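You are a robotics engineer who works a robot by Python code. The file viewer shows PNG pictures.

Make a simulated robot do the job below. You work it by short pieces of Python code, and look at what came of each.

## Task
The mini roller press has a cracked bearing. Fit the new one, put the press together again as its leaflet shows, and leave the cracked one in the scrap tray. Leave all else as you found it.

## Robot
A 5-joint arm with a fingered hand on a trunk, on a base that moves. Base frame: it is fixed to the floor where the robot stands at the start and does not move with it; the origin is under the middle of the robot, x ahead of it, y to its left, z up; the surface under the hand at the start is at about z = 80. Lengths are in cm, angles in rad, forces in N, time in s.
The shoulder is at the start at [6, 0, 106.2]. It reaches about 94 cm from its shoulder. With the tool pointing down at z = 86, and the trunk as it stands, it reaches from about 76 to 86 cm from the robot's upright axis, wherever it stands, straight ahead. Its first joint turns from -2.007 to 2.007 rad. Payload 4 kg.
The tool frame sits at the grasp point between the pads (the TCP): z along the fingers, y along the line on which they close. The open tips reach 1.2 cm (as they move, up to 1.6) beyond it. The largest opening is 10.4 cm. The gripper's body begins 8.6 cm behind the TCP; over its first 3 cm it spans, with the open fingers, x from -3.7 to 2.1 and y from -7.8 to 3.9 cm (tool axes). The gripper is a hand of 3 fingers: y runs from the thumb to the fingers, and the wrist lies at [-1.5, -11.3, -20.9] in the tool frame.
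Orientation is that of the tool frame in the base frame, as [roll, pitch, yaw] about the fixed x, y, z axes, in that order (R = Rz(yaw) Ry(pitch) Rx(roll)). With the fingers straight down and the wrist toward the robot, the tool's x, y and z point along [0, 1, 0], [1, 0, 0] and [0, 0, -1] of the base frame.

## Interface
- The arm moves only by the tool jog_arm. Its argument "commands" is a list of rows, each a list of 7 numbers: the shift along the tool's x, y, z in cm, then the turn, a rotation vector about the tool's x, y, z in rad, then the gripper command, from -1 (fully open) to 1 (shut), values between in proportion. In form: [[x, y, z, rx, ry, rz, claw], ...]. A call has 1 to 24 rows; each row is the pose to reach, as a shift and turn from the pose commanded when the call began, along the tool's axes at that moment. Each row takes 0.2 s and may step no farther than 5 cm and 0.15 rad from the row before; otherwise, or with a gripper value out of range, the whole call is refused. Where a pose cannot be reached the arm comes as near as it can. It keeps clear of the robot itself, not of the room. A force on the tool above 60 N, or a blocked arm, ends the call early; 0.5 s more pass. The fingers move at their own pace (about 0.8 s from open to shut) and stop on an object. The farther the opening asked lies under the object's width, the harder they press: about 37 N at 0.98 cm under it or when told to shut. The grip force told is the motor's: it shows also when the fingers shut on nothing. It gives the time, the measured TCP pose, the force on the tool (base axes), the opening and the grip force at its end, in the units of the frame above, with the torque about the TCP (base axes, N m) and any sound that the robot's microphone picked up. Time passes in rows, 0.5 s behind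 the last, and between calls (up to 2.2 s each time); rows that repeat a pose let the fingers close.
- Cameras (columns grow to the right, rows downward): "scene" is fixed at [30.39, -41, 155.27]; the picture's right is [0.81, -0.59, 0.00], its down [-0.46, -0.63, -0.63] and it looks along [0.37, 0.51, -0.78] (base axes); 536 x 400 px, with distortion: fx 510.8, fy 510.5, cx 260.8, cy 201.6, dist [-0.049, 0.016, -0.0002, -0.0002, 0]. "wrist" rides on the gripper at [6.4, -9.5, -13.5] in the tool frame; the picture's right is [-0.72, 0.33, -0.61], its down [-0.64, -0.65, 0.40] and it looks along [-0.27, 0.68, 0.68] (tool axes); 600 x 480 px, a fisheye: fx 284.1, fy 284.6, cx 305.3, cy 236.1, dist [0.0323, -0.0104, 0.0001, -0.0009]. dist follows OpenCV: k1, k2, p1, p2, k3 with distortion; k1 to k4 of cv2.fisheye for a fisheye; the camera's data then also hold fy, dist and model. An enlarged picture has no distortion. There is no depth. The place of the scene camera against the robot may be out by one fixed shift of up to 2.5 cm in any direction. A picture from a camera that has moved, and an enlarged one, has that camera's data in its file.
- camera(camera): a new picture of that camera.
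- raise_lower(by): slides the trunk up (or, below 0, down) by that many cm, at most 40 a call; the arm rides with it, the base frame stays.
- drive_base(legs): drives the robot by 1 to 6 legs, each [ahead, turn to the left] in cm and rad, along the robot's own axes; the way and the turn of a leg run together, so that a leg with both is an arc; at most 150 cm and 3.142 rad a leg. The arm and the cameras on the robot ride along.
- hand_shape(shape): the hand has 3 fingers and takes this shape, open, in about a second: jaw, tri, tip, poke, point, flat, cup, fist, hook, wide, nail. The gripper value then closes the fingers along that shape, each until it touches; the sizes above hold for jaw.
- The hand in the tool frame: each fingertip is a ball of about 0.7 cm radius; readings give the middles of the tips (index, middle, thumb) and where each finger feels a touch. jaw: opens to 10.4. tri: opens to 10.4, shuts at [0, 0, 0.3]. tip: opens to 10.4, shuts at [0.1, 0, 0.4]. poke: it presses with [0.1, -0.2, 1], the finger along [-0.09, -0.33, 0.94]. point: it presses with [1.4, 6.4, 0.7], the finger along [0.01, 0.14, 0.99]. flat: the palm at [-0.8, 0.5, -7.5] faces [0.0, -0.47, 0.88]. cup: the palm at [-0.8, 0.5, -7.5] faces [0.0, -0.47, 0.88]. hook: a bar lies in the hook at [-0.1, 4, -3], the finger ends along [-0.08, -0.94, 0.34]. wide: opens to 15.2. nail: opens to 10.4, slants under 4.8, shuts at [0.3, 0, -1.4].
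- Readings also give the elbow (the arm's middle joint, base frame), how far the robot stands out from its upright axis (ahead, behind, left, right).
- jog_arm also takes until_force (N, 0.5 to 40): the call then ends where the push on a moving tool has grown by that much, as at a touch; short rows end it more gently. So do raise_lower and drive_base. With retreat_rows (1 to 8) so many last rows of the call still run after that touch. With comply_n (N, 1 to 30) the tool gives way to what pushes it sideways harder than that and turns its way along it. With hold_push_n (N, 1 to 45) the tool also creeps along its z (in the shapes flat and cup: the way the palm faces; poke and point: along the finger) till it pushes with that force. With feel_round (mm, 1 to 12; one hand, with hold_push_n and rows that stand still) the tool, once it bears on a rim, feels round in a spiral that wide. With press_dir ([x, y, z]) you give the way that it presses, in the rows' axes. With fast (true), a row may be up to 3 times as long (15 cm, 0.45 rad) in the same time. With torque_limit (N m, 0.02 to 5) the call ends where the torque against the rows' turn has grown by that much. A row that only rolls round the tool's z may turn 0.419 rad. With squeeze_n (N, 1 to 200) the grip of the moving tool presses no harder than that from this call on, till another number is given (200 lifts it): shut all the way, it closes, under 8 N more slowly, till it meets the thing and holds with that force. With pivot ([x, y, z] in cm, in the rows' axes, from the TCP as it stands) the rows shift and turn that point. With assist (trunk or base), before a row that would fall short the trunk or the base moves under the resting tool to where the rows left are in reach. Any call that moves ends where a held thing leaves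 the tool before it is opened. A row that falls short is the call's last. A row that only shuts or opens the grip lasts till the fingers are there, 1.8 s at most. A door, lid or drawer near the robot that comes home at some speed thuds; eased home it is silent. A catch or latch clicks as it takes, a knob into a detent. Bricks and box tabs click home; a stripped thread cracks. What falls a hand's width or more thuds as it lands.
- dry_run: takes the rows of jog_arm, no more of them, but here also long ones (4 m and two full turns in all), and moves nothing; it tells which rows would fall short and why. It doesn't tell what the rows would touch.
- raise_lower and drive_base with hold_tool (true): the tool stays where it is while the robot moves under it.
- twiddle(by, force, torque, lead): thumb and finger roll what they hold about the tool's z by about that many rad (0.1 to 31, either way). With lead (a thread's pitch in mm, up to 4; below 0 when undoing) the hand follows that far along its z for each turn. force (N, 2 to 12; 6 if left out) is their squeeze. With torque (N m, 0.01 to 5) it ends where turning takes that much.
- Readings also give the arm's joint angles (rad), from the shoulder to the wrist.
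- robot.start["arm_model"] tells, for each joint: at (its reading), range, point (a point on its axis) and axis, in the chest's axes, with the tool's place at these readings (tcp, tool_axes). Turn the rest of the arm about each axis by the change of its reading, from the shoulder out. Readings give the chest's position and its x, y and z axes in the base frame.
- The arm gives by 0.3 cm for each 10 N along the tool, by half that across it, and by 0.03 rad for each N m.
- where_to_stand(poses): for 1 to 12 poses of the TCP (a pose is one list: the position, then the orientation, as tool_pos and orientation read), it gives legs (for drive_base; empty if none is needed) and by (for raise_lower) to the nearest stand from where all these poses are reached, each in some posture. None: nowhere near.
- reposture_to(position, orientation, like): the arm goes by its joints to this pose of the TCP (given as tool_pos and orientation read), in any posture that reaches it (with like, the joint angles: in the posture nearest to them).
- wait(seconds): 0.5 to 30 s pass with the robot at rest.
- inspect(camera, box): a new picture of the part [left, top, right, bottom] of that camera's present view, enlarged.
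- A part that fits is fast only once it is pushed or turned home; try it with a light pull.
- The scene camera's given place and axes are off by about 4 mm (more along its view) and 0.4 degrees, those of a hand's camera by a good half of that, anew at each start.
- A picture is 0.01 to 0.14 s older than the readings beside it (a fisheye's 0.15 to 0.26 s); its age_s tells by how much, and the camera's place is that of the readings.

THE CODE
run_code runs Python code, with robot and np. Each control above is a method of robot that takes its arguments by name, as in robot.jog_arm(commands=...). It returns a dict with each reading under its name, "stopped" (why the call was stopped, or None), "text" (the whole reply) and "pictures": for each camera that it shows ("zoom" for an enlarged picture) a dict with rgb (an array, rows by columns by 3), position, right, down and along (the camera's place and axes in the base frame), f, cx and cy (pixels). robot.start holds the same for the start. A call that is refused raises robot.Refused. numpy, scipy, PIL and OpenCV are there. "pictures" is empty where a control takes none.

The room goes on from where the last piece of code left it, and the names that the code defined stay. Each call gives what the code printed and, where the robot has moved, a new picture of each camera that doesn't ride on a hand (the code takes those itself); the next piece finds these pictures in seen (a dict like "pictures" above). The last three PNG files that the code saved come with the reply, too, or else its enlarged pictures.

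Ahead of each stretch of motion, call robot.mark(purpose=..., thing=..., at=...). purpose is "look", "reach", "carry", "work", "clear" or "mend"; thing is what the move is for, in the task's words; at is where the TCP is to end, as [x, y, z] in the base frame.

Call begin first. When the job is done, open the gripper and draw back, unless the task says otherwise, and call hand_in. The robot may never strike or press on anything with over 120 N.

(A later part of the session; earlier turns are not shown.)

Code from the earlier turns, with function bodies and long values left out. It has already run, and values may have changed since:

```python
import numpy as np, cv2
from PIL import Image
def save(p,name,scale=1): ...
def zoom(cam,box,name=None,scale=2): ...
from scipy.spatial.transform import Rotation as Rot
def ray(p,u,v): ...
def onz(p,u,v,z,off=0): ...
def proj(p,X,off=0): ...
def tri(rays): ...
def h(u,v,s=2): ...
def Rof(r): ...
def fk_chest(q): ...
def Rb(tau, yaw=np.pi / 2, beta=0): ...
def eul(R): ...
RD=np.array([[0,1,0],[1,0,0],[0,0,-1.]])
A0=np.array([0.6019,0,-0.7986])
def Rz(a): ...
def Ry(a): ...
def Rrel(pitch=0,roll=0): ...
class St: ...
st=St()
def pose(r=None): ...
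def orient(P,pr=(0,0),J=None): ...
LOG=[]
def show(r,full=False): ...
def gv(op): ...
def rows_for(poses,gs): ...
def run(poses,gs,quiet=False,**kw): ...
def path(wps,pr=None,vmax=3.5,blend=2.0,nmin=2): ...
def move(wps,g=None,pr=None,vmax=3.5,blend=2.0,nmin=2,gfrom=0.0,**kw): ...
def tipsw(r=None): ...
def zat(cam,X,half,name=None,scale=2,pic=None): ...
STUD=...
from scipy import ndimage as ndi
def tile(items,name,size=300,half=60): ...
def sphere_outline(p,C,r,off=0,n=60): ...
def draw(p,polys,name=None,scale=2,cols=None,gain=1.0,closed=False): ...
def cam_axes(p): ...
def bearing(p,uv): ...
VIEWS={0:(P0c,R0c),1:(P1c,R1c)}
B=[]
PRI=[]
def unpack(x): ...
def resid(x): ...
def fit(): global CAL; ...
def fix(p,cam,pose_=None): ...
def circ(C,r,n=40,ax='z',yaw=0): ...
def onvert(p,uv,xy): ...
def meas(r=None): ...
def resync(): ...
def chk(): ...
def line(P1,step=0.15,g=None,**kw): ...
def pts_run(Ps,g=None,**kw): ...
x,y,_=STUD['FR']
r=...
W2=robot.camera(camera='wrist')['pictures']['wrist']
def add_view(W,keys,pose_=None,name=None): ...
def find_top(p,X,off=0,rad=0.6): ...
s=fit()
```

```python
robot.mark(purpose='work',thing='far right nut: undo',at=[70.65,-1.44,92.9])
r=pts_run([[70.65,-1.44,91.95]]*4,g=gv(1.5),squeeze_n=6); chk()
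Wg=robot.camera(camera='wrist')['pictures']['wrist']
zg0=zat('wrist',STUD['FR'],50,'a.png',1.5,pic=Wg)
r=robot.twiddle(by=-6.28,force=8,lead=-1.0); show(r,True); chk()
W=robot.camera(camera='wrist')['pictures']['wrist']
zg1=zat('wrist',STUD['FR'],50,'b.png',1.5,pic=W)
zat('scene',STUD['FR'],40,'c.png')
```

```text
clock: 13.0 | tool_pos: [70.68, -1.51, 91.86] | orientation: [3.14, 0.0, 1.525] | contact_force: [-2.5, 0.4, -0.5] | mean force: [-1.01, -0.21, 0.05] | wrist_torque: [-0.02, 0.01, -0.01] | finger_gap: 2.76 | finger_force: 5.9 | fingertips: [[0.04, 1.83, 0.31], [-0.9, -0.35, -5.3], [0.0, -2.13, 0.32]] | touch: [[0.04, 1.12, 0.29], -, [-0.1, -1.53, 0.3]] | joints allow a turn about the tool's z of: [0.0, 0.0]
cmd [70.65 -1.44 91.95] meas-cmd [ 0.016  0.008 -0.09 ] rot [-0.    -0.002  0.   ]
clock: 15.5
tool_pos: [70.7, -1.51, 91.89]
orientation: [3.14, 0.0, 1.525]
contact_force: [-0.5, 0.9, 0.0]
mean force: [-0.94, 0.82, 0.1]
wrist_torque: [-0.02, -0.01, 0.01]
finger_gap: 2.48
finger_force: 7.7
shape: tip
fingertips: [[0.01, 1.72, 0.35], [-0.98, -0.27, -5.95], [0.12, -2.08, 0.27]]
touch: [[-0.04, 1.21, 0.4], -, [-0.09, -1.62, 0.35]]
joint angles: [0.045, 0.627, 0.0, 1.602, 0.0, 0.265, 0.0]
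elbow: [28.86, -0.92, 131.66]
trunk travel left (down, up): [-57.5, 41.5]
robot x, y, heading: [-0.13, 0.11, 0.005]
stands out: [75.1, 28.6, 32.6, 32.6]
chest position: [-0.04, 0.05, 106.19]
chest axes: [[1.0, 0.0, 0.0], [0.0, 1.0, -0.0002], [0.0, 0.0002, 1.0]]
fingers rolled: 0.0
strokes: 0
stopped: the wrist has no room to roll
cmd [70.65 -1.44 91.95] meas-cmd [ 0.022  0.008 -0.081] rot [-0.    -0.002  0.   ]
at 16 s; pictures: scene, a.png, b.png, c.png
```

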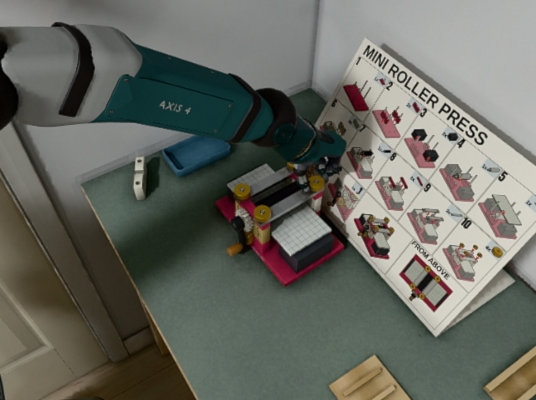

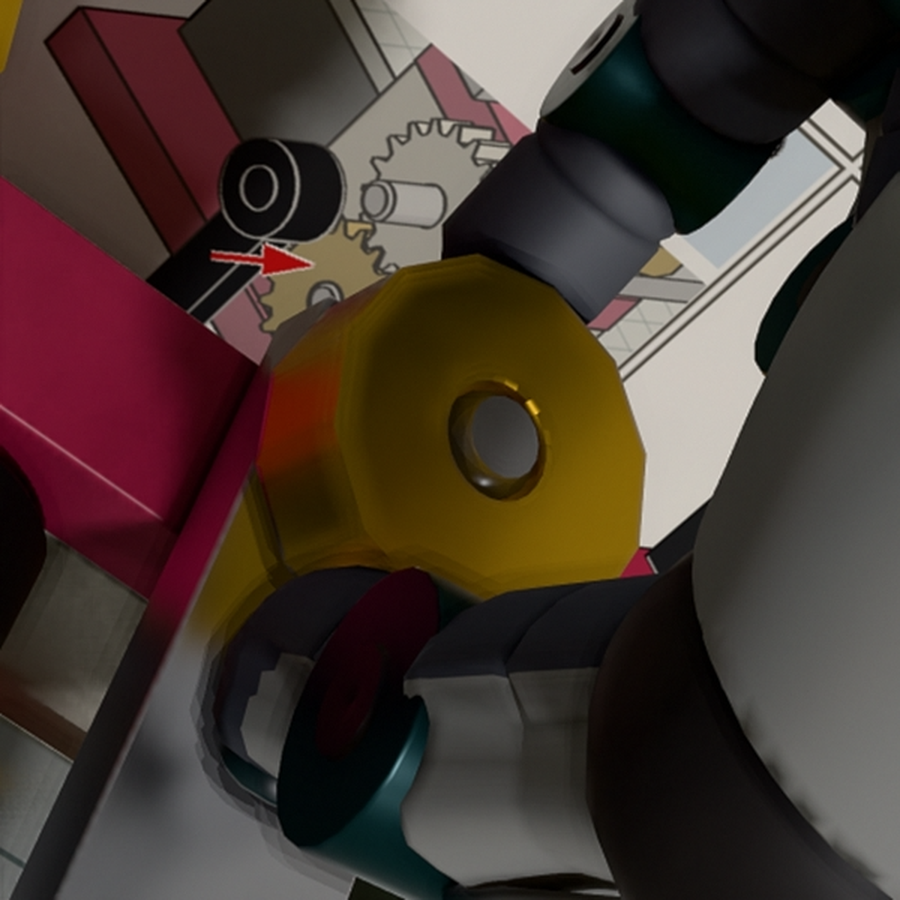

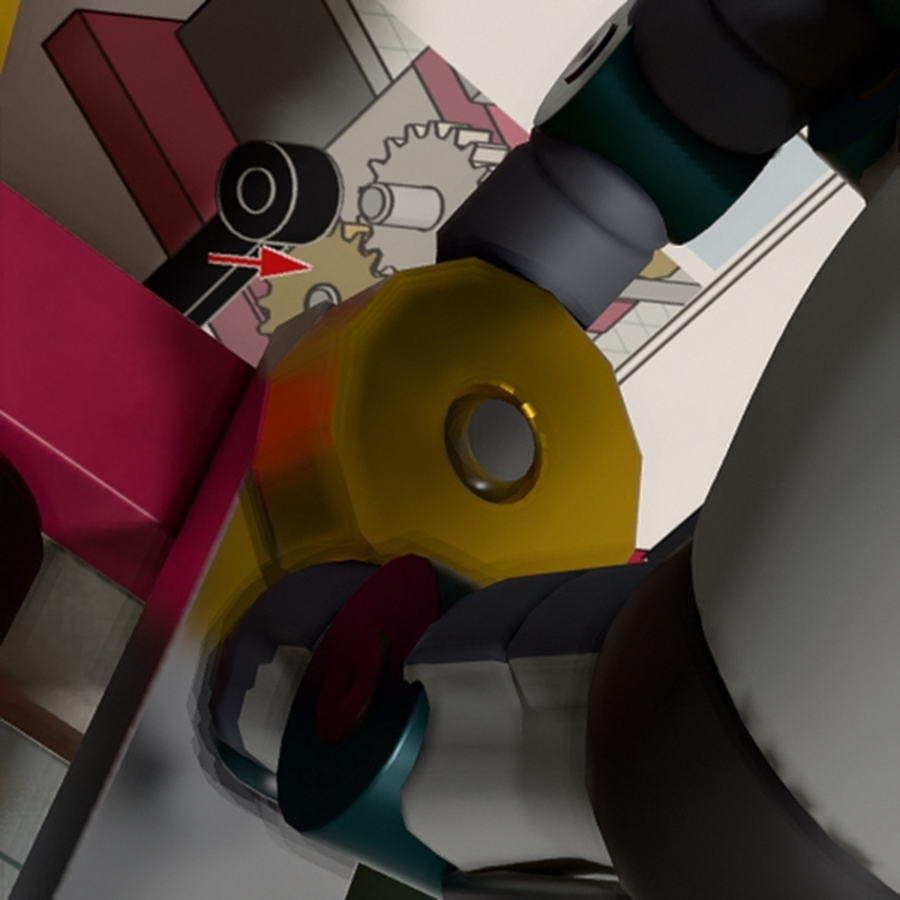

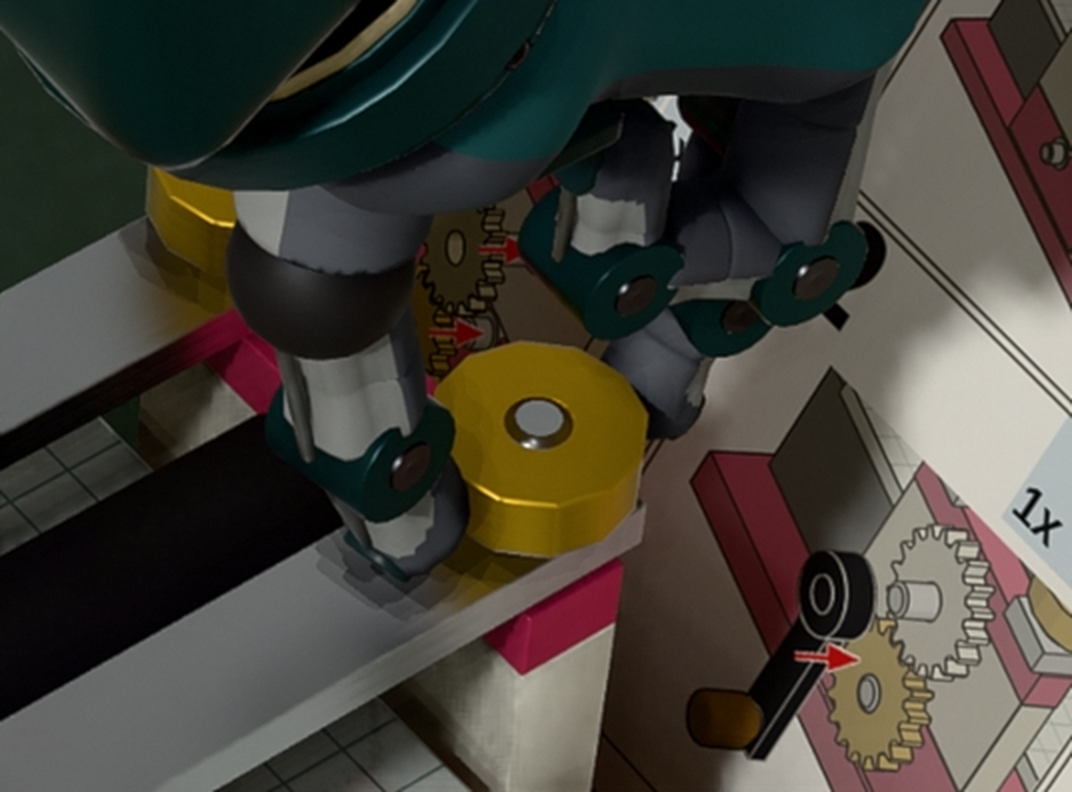

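```python
try:
    r=robot.twiddle(by=-1.5,force=10); show(r); chk()
except robot.Refused as e: print('refused',e)
W=robot.camera(camera='wrist')['pictures']['wrist']
zg1=zat('wrist',STUD['FR'],50,'b.png',1.2,pic=W)
```

```text
clock: 20.5 | tool_pos: [70.69, -1.55, 91.89] | orientation: [3.14, 0.0, 1.525] | contact_force: [-0.4, 0.4, 0.7] | wrist_torque: [0.01, 0.03, 0.0] | finger_gap: 2.92 | finger_force: 0.0 | fingertips: [[0.8, 1.98, 0.37], [-0.83, -0.29, -5.09], [-0.71, -2.35, 0.32]] | fingers rolled: -1.03 | strokes: 2 | stopped: it turns too hard, or the strokes slip, at about 0.19 N m
cmd [70.65 -1.44 91.95] meas-cmd [ 0.019 -0.004 -0.081] rot [-0.    -0.002  0.   ]
at 20 s; pictures: scene, b.png
```

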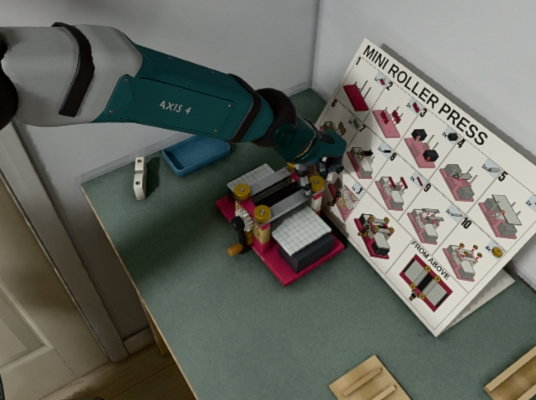

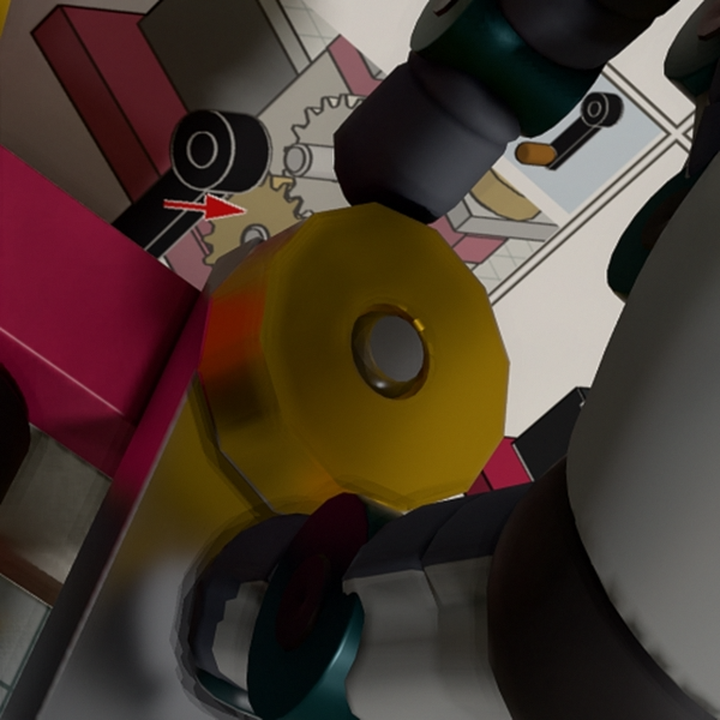

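```python
def pr_of(phi):
    """wrist pitch and roll that keep the closing line level and yawed by phi from the arm's plane"""
    if abs(phi)<1e-9: return (0.,0.)
    ar=0.6019/np.cos(phi); a=np.array([ar,0,-np.sqrt(1-ar*ar)]); y=np.array([np.cos(phi),np.sin(phi),0])
    z=a-0.6019*y; z/=np.linalg.norm(z); R=np.stack([np.cross(y,z),y,z],1)
    pitch=np.arcsin(0.6019)-np.arcsin(ar)
    rv=Rot.from_matrix(Ry(pitch).T@R@RD.T).as_rotvec()
    return (float(pitch),float(rv@A0))
PC=np.array([0.03,-0.15,0.32])
def pose_at(C,pr,c=PC):
    P=np.array(C,float)
    for _ in range(4):
        R=orient(P,pr); P=np.array(C)-R@c
    return P,orient(P,pr)
def swing(C,phis,g,c=PC,**kw):
    poses=[pose_at(C,pr_of(p),c) for p in phis]
    gs=g if isinstance(g,list) else [g]*len(poses)
    r=robot.jog_arm(commands=rows_for(poses,gs),**kw); show(r); st.g=gs[-1]
    if r['stopped']:
        P,R=meas(); q=r['joint angles']
        cand=np.linspace(-0.8,0.8,801)
        e=[np.linalg.norm(Rot.from_matrix(pose_at(C,pr_of(p),c)[1].T@R).as_rotvec()) for p in cand]
        st.phi=cand[int(np.argmin(e))]; st.pr=pr_of(st.phi); st.P,st.R=pose_at(C,st.pr,c)
    else:
        st.P,st.R=poses[-1]; st.phi=phis[-1]; st.pr=pr_of(phis[-1])
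    return r
C=st.P+st.R@PC; print(C, pr_of(-0.4), Rrel(*pr_of(-0.4)))
C[2]+=0.05
poses=[pose_at(C,pr_of(p)) for p in np.linspace(0,-0.42,6)[1:]]
print(robot.dry_run(commands=rows_for(poses,[0]*5))['text'])
r=swing(C,[-0.04,-0.13,-0.23,-0.33,-0.40,-0.42],gv(3.6)); chk()
r=swing(C,[-0.42]*3,1.0,squeeze_n=25); chk()
Wa=robot.camera(camera='wrist')['pictures']['wrist']
zat('wrist',STUD['FR'],50,'a.png',1.2,pic=Wa)
sa=zat('scene',STUD['FR'],40,'b.png')
```

```text
[70.502 -1.403 91.63 ] (-0.06630183036740467, 0.5094003623307827) [[ 0.369  0.921  0.124]
 [ 0.873 -0.389  0.294]
 [ 0.319 -0.    -0.948]]
every row is in reach
fingertips at the last pose, as now bent (base frame): [[72.7, -1.8, 91.8], [69.1, -3.6, 96.4], [68.3, -1.0, 91.4]]
clock: 22.1 | tool_pos: [70.53, -1.51, 91.96] | orientation: [3.141, -0.345, 1.077] | contact_force: [0.3, 0.3, 0.0] | wrist_torque: [-0.05, 0.03, 0.02] | finger_gap: 3.44 | finger_force: 0.0 | fingertips: [[-0.04, 2.43, 0.43], [-0.83, -0.42, -4.77], [0.04, -2.54, 0.23]] | joints allow a turn about the tool's z of: [0.0, 0.0]
cmd [70.569 -1.594 91.971] meas-cmd [-0.034  0.065 -0.034] rot [ 0.002 -0.002 -0.001]
clock: 23.9 | tool_pos: [70.49, -1.47, 91.96] | orientation: [3.139, -0.343, 1.08] | contact_force: [-1.2, 1.4, -0.6] | mean force: [-0.94, 0.4, 0.12] | wrist_torque: [-0.01, 0.06, 0.03] | finger_gap: 1.84 | finger_force: 25.0 | fingertips: [[0.08, 1.67, 0.39], [-0.81, -0.3, -5.55], [0.01, -1.81, 0.28]] | touch: [[0.05, 1.12, 0.38], -, [-0.03, -1.33, 0.31]] | joints allow a turn about the tool's z of: [0.0, 0.0]
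cmd [70.569 -1.594 91.971] meas-cmd [-0.028  0.074  0.055] rot [-0.    -0.003  0.   ]
at 24 s; pictures: scene, a.png, b.png
```

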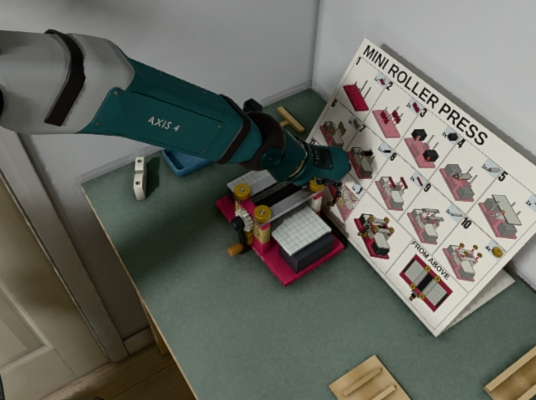

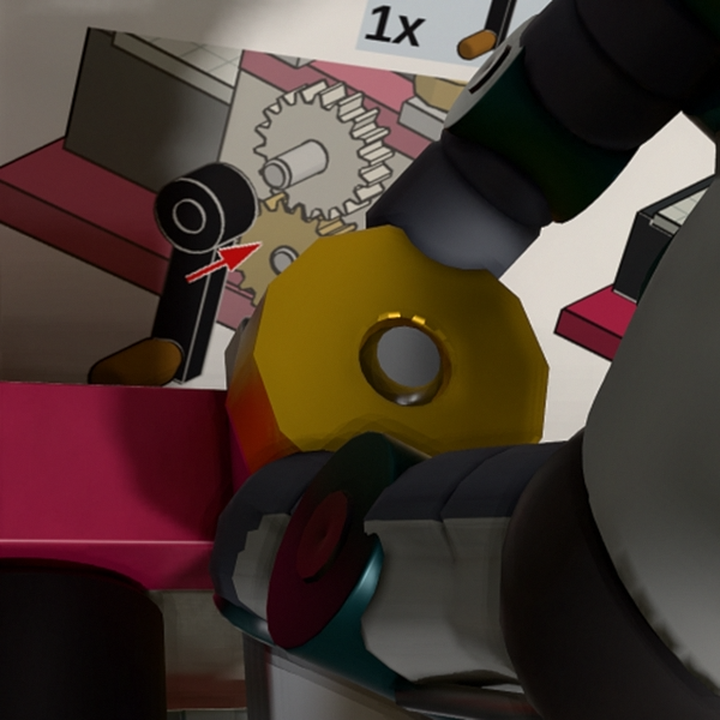

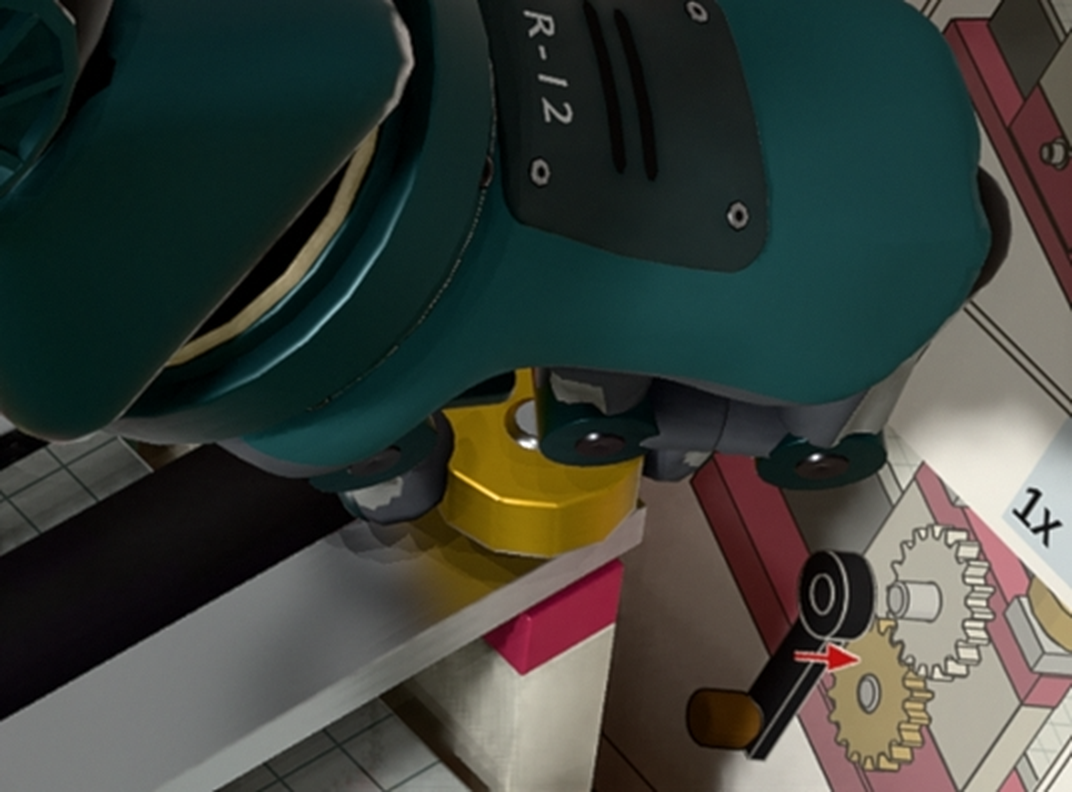

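```python
ref=zoom('scene',[200,140,360,300])
r=swing(C,list(np.linspace(-0.42,0,9)[1:]),1.0,torque_limit=1.0); chk()
W=robot.camera(camera='wrist')['pictures']['wrist']
zat('wrist',STUD['FR'],50,'a.png',1.2,pic=W)
sb=zat('scene',STUD['FR'],40,'b.png')
now=zoom('scene',[200,140,360,300])
Image.fromarray(np.clip(128+2*(now['rgb'].astype(int)-ref['rgb']),0,255).astype(np.uint8)).save('c.png')
```

```text
clock: 26.0 | tool_pos: [70.66, -1.69, 92.0] | orientation: [3.141, -0.006, 1.515] | contact_force: [-1.7, -0.9, 1.2] | wrist_torque: [0.01, 0.0, -0.3] | finger_gap: 1.8 | finger_force: 25.1 | fingertips: [[-0.02, 1.62, 0.49], [-0.86, -0.33, -5.94], [0.67, -1.84, 0.26]] | touch: [[0.09, 1.26, 0.34], -, [0.68, -1.36, 0.31]] | joints allow a turn about the tool's z of: [0.0, 0.0]
cmd [70.65 -1.44 92.  ] meas-cmd [-0.064 -0.297 -0.003] rot [ 0.005 -0.001 -0.011]
at 28 s; pictures: scene, a.png, b.png, c.png
```

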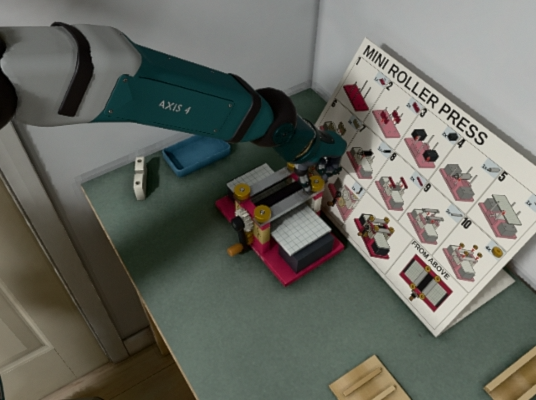

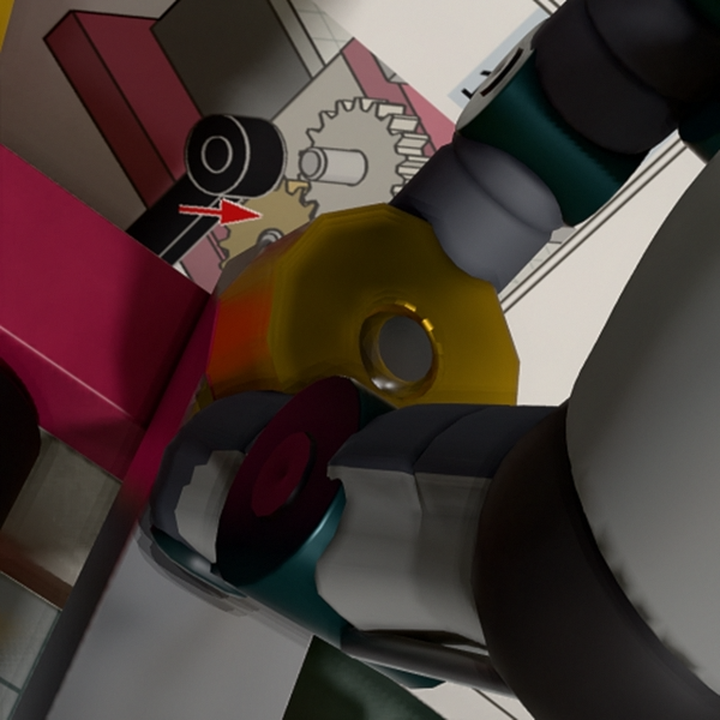

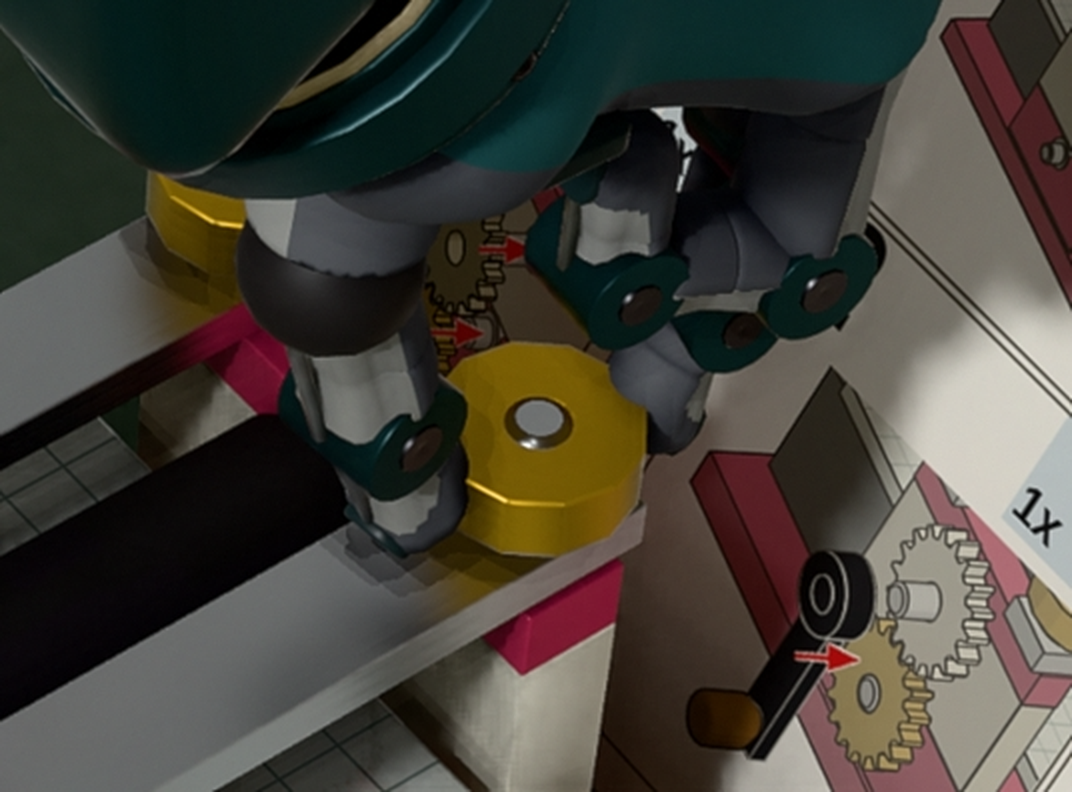

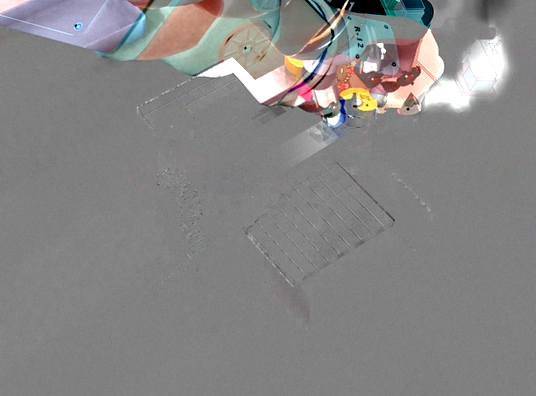

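```python
r=swing(C,[0.03,0.08,0.13,0.18,0.22],1.0,torque_limit=0.6,squeeze_n=35); chk()
W=robot.camera(camera='wrist')['pictures']['wrist']
zat('wrist',STUD['FR'],50,'a.png',1.2,pic=W)
sb=zat('scene',STUD['FR'],40,'b.png')
```

```text
clock: 31.4 | tool_pos: [70.53, -1.62, 91.87] | orientation: [-3.14, 0.169, 1.757] | contact_force: [-1.3, -5.0, -0.4] | wrist_torque: [-0.02, 0.07, -0.08] | finger_gap: 1.72 | finger_force: 34.5 | fingertips: [[-0.09, 1.48, 0.24], [-0.79, -0.27, -5.81], [0.39, -1.83, 0.24]] | touch: [[0.05, 1.08, 0.28], -, [0.31, -1.35, 0.32]] | joints allow a turn about the tool's z of: [0.0, 0.0]
cmd [70.644 -1.351 92.   ] meas-cmd [-0.065 -0.188 -0.019] rot [ 0.001  0.002 -0.005]
at 32 s; pictures: scene, a.png, b.png
```

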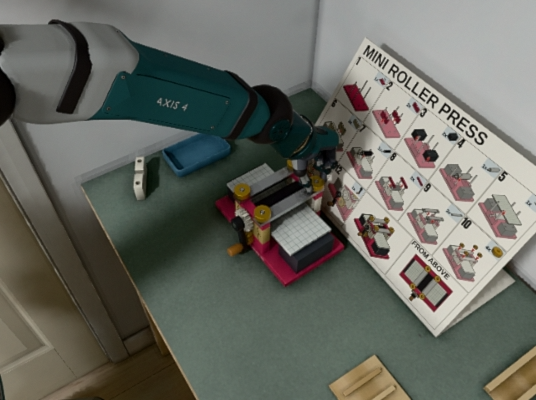

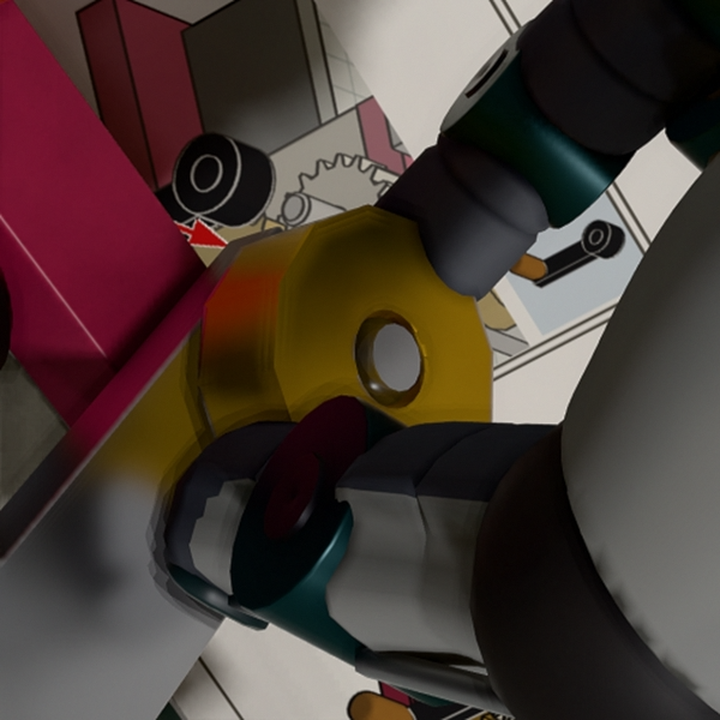

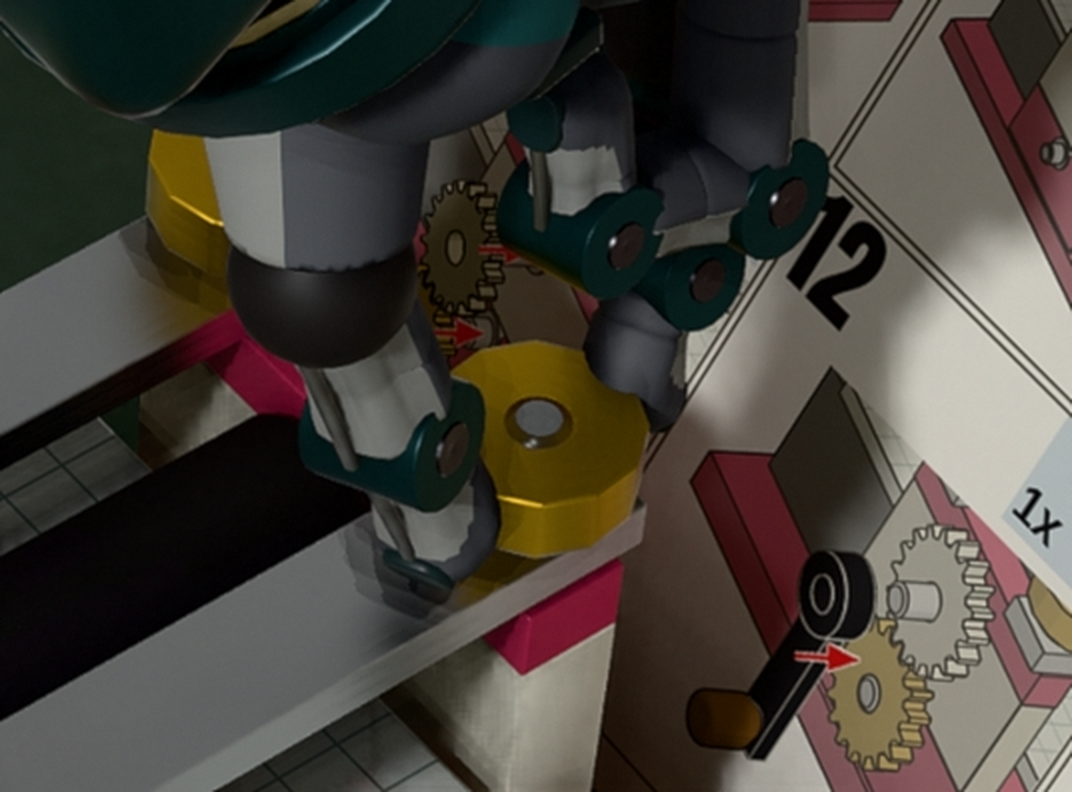

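```python
C=np.array([70.50,-1.45,91.68])
r=swing(C,[0.22,0.22,0.17,0.09,0.03,0.0],gv(3.2)); chk()
s0=zat('scene',STUD['FR'],40)
r=robot.twiddle(by=-6.28,force=6,lead=-1.5); show(r); chk()
W=robot.camera(camera='wrist')['pictures']['wrist']
zat('wrist',STUD['FR'],50,'a.png',1.2,pic=W)
s1=zat('scene',STUD['FR'],40,'b.png')
```

```text
clock: 37.0 | tool_pos: [70.54, -1.41, 91.96] | orientation: [3.141, -0.003, 1.521] | contact_force: [-0.4, 0.8, -0.5] | wrist_torque: [0.0, 0.02, -0.03] | finger_gap: 3.59 | finger_force: 0.0 | fingertips: [[-0.04, 2.23, 0.42], [-0.92, -0.43, -4.61], [-0.04, -2.45, 0.18]] | joints allow a turn about the tool's z of: [0.0, 0.0]
cmd [70.648 -1.487 92.   ] meas-cmd [-0.035  0.09  -0.007] rot [ 0.002 -0.    -0.002]
clock: 40.4 | tool_pos: [70.56, -1.4, 91.94] | orientation: [-3.14, 0.002, 1.525] | contact_force: [0.0, 0.2, 0.2] | mean force: [0.41, -0.18, 0.01] | wrist_torque: [0.02, 0.0, 0.02] | finger_gap: 2.54 | finger_force: 5.1 | fingertips: [[0.03, 1.57, 0.41], [-0.87, -0.38, -5.59], [0.06, -2.11, 0.25]] | touch: [[-0.06, 1.21, 0.43], -, [0.11, -1.6, 0.35]] | fingers rolled: 0.0 | strokes: 0 | stopped: the wrist has no room to roll
cmd [70.648 -1.487 92.   ] meas-cmd [-0.031  0.088 -0.015] rot [-0.001  0.001  0.001]
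at 41 s; pictures: scene, a.png, b.png
```

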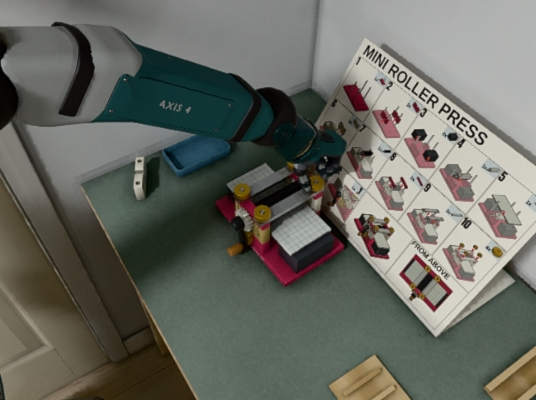

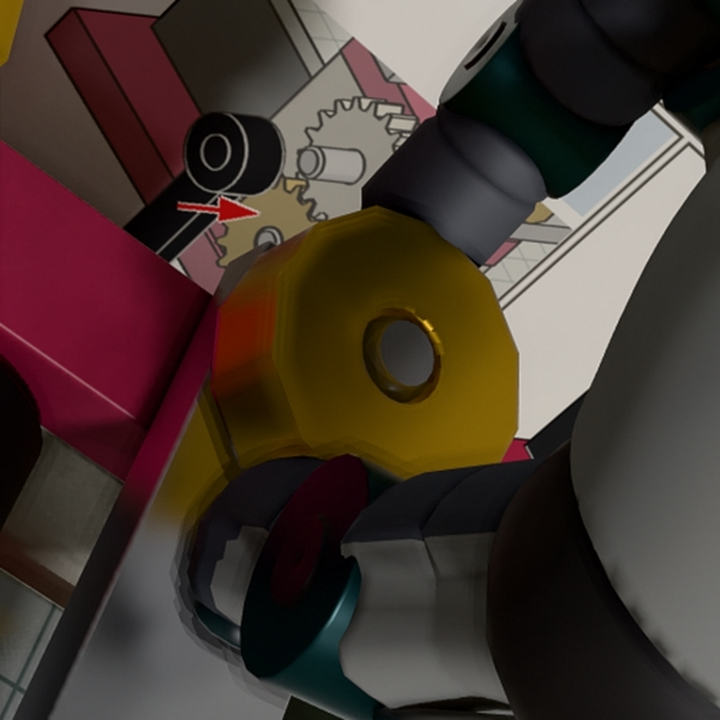

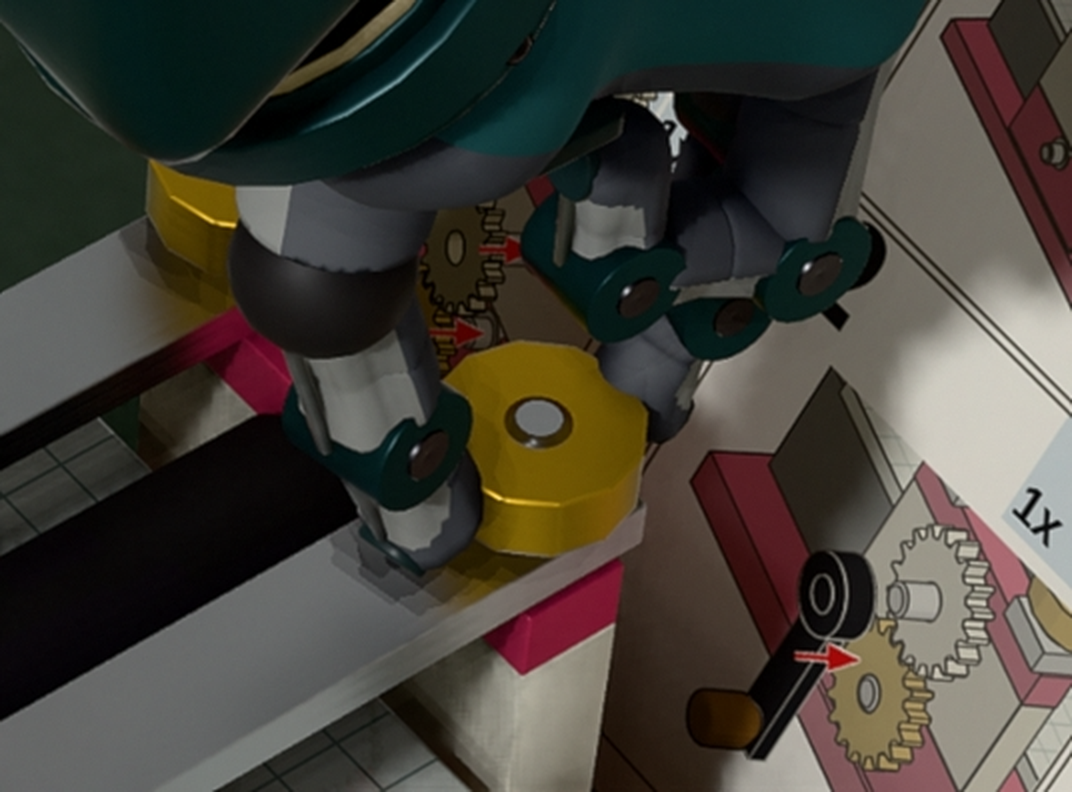

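```python
r=robot.twiddle(by=-6.28,force=5); show(r); chk()
W=robot.camera(camera='wrist')['pictures']['wrist']
zat('wrist',STUD['FR'],50,'a.png',1.2,pic=W)
s2=zat('scene',STUD['FR'],40,'b.png')
```

```text
clock: 68.1 | tool_pos: [70.53, -1.42, 91.92] | orientation: [-3.14, -0.001, 1.524] | contact_force: [-0.4, 0.0, 0.0] | wrist_torque: [-0.01, 0.0, 0.01] | finger_gap: 3.11 | finger_force: 0.1 | fingertips: [[0.19, 1.96, 0.42], [-0.92, -0.31, -5.05], [-0.14, -2.28, 0.19]] | fingers rolled: -6.231 | strokes: 12
cmd [70.648 -1.487 92.   ] meas-cmd [-0.04   0.082 -0.021] rot [0.001 0.001 0.001]
at 68 s; pictures: scene, a.png, b.png
```

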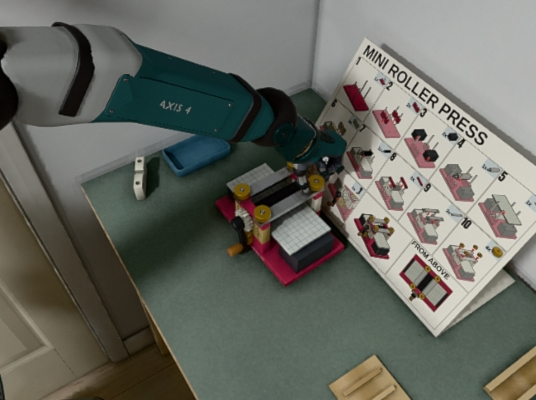

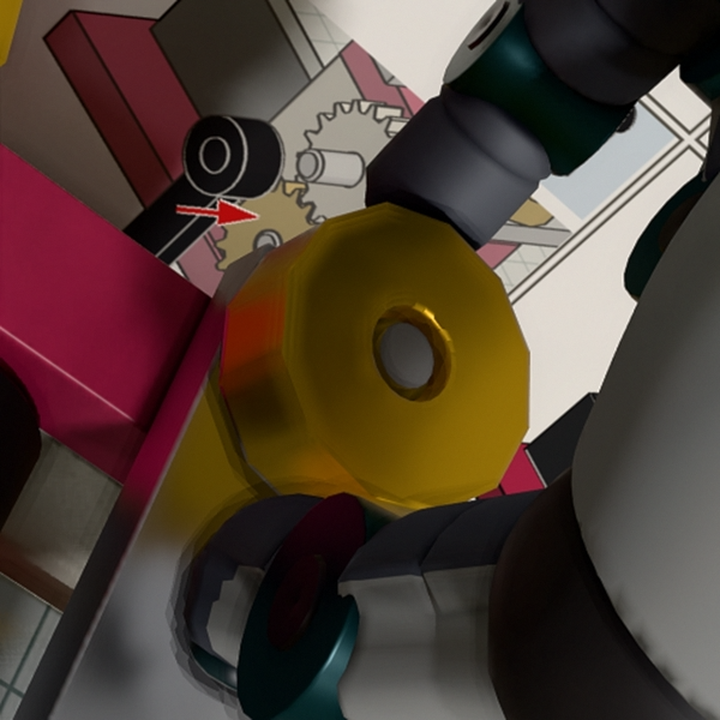

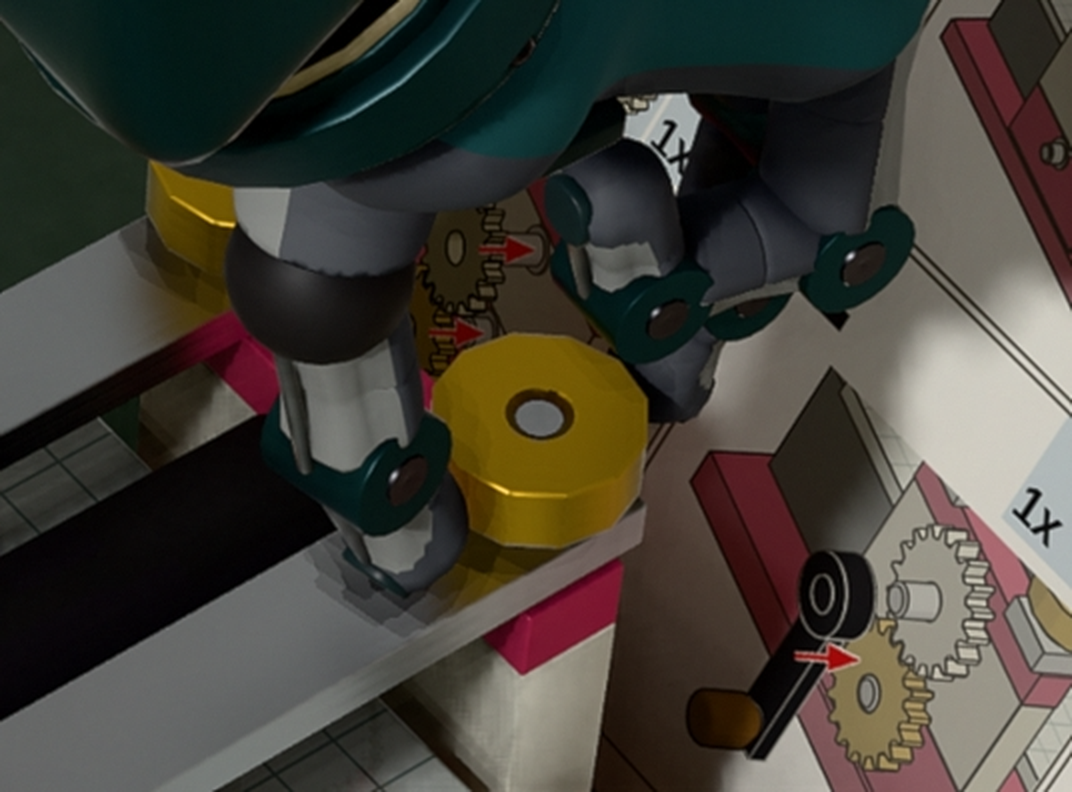

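```python
import time
def nut_fit(p,S,hs=np.arange(-0.2,1.3,0.02),name=None,dxy=(0,)):
    """height of the nut's top face over the stud top S, and its corner angle"""
    im=p['rgb'].astype(np.float32); g=cv2.GaussianBlur(im,(0,0),0.8)
    gx=cv2.Sobel(g,cv2.CV_32F,1,0); gy=cv2.Sobel(g,cv2.CV_32F,0,1)
    best=(-1,)
    t=np.linspace(0.1,0.9,6)
    for dx in dxy:
     for dy in dxy:
      for hh in hs:
        for a in np.radians(np.arange(0,30,2.)):
            an=a+np.arange(13)*np.pi/6
            V=proj(p,S+np.stack([dx+NR_*np.cos(an),dy+NR_*np.sin(an),0*an+hh],1))
            d=V[1:]-V[:-1]; n=np.stack([-d[:,1],d[:,0]],1); n/=np.linalg.norm(n,axis=1)[:,None]
            q=(V[:-1,None]+t[None,:,None]*d[:,None]).astype(np.float32)
            sx=cv2.remap(gx,q[...,0],q[...,1],cv2.INTER_LINEAR); sy=cv2.remap(gy,q[...,0],q[...,1],cv2.INTER_LINEAR)
            e=np.linalg.norm(sx*n[:,None,0:1]+sy*n[:,None,1:2],axis=2)
            sc=np.sqrt(e).mean()
            if sc>best[0]: best=(sc,hh,a,V,dx,dy)
    if name: draw(p,[best[3]],name)
    return round(float(best[1]),3),round(float(np.degrees(best[2]))),round(float(best[0]),2),best[4:]
for NR_ in (1.33,1.36,1.39):
    print(NR_,[nut_fit(fix(p,'scene'),STUD['FR'],np.arange(-0.2,0.4,0.02)) for p in (s0,s2)])
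NR_=1.36
t0=time.time()
line(st.P+[0,0,0.15],step=0.2)
r=robot.twiddle(by=-6.28,force=5); show(r); chk()
print('wall',time.time()-t0)
s3=fix(zat('scene',STUD['FR'],40),'scene'); print(nut_fit(s3,STUD['FR'],name='b.png'))
```

```text
1.33 [(0.1, 6, 7.96, (0, 0)), (0.26, 0, 8.58, (0, 0))]
1.36 [(0.02, 4, 10.36, (0, 0)), (0.2, 4, 10.32, (0, 0))]
1.39 [(0.02, 6, 12.04, (0, 0)), (0.18, 6, 12.18, (0, 0))]
clock: 68.7 | tool_pos: [70.63, -1.5, 92.19] | orientation: [-3.141, 0.0, 1.525] | contact_force: [0.5, 0.2, 0.9] | wrist_torque: [0.03, -0.03, 0.0] | finger_gap: 3.48 | finger_force: 0.0 | fingertips: [[-0.01, 2.28, 0.41], [-0.91, -0.3, -4.65], [-0.1, -2.4, 0.17]] | joints allow a turn about the tool's z of: [0.0, 0.0]
clock: 93.8 | tool_pos: [70.63, -1.5, 92.17] | orientation: [3.14, 0.001, 1.524] | contact_force: [-0.4, -0.4, -0.6] | mean force: [0.35, -0.05, 0.04] | wrist_torque: [0.01, 0.0, -0.02] | finger_gap: 3.49 | finger_force: 0.0 | fingertips: [[0.13, 2.19, 0.45], [-0.81, -0.3, -4.93], [-0.09, -2.61, 0.18]] | fingers rolled: -6.231 | strokes: 11
cmd [70.648 -1.487 92.15 ] meas-cmd [-0.007  0.058  0.   ] rot [-0.001 -0.001  0.001]
wall 64.26884031295776
(0.34, 14, 10.42, (0, 0))
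at 94 s; pictures: scene, b.png
```

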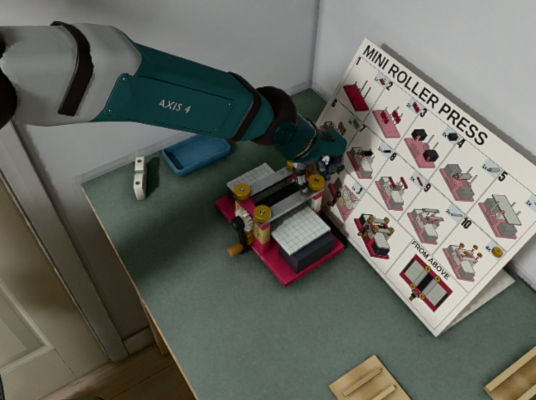

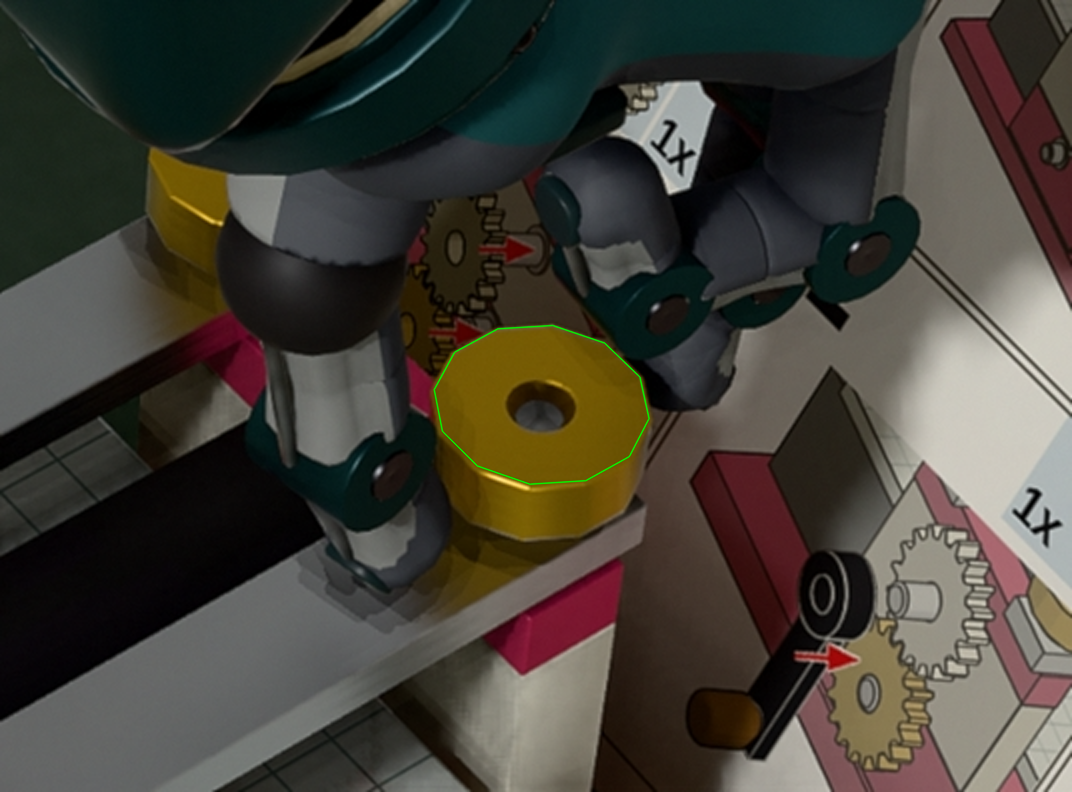

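```python
NR_=1.39
def nut_h(k,name=None,lo=-0.15,hi=1.25,dxy=(0,)):
    p=fix(zat('scene',STUD[k],40),'scene'); return nut_fit(p,STUD[k],np.arange(lo,hi,0.02),name,dxy)
def twid(by,force=5,**kw):
    r=robot.twiddle(by=by,force=force,**kw); st.last=r; LOG.append(r['text'])
    print([l for l in r['text'].split('\n') if l.startswith(('clock','fingers rolled','strokes','stopped','finger_gap','contact_force','sound','heard'))], r['stopped'])
    return r
print(nut_h('FR'))
for i in range(2):
    line(st.P+[0,0,0.16],step=0.2,quiet=True)
    twid(-6.28); hh=nut_h('FR','ab'[i]+'.png'); print(hh)
    if hh[0]<0.42+0.15*i: break
```

```text
(0.33, 14, 12.68, (0, 0))
['clock: 121.0', 'contact_force: [-0.4, -0.1, -0.4]', 'finger_gap: 3.28', 'fingers rolled: -6.248', 'strokes: 12'] None
(0.47, 22, 12.59, (0, 0))
['clock: 146.2', 'contact_force: [0.1, -0.8, -0.6]', 'finger_gap: 3.42', 'fingers rolled: -6.283', 'strokes: 11'] None
(0.51, 14, 11.56, (0, 0))
at 146 s; pictures: scene, a.png, b.png
```

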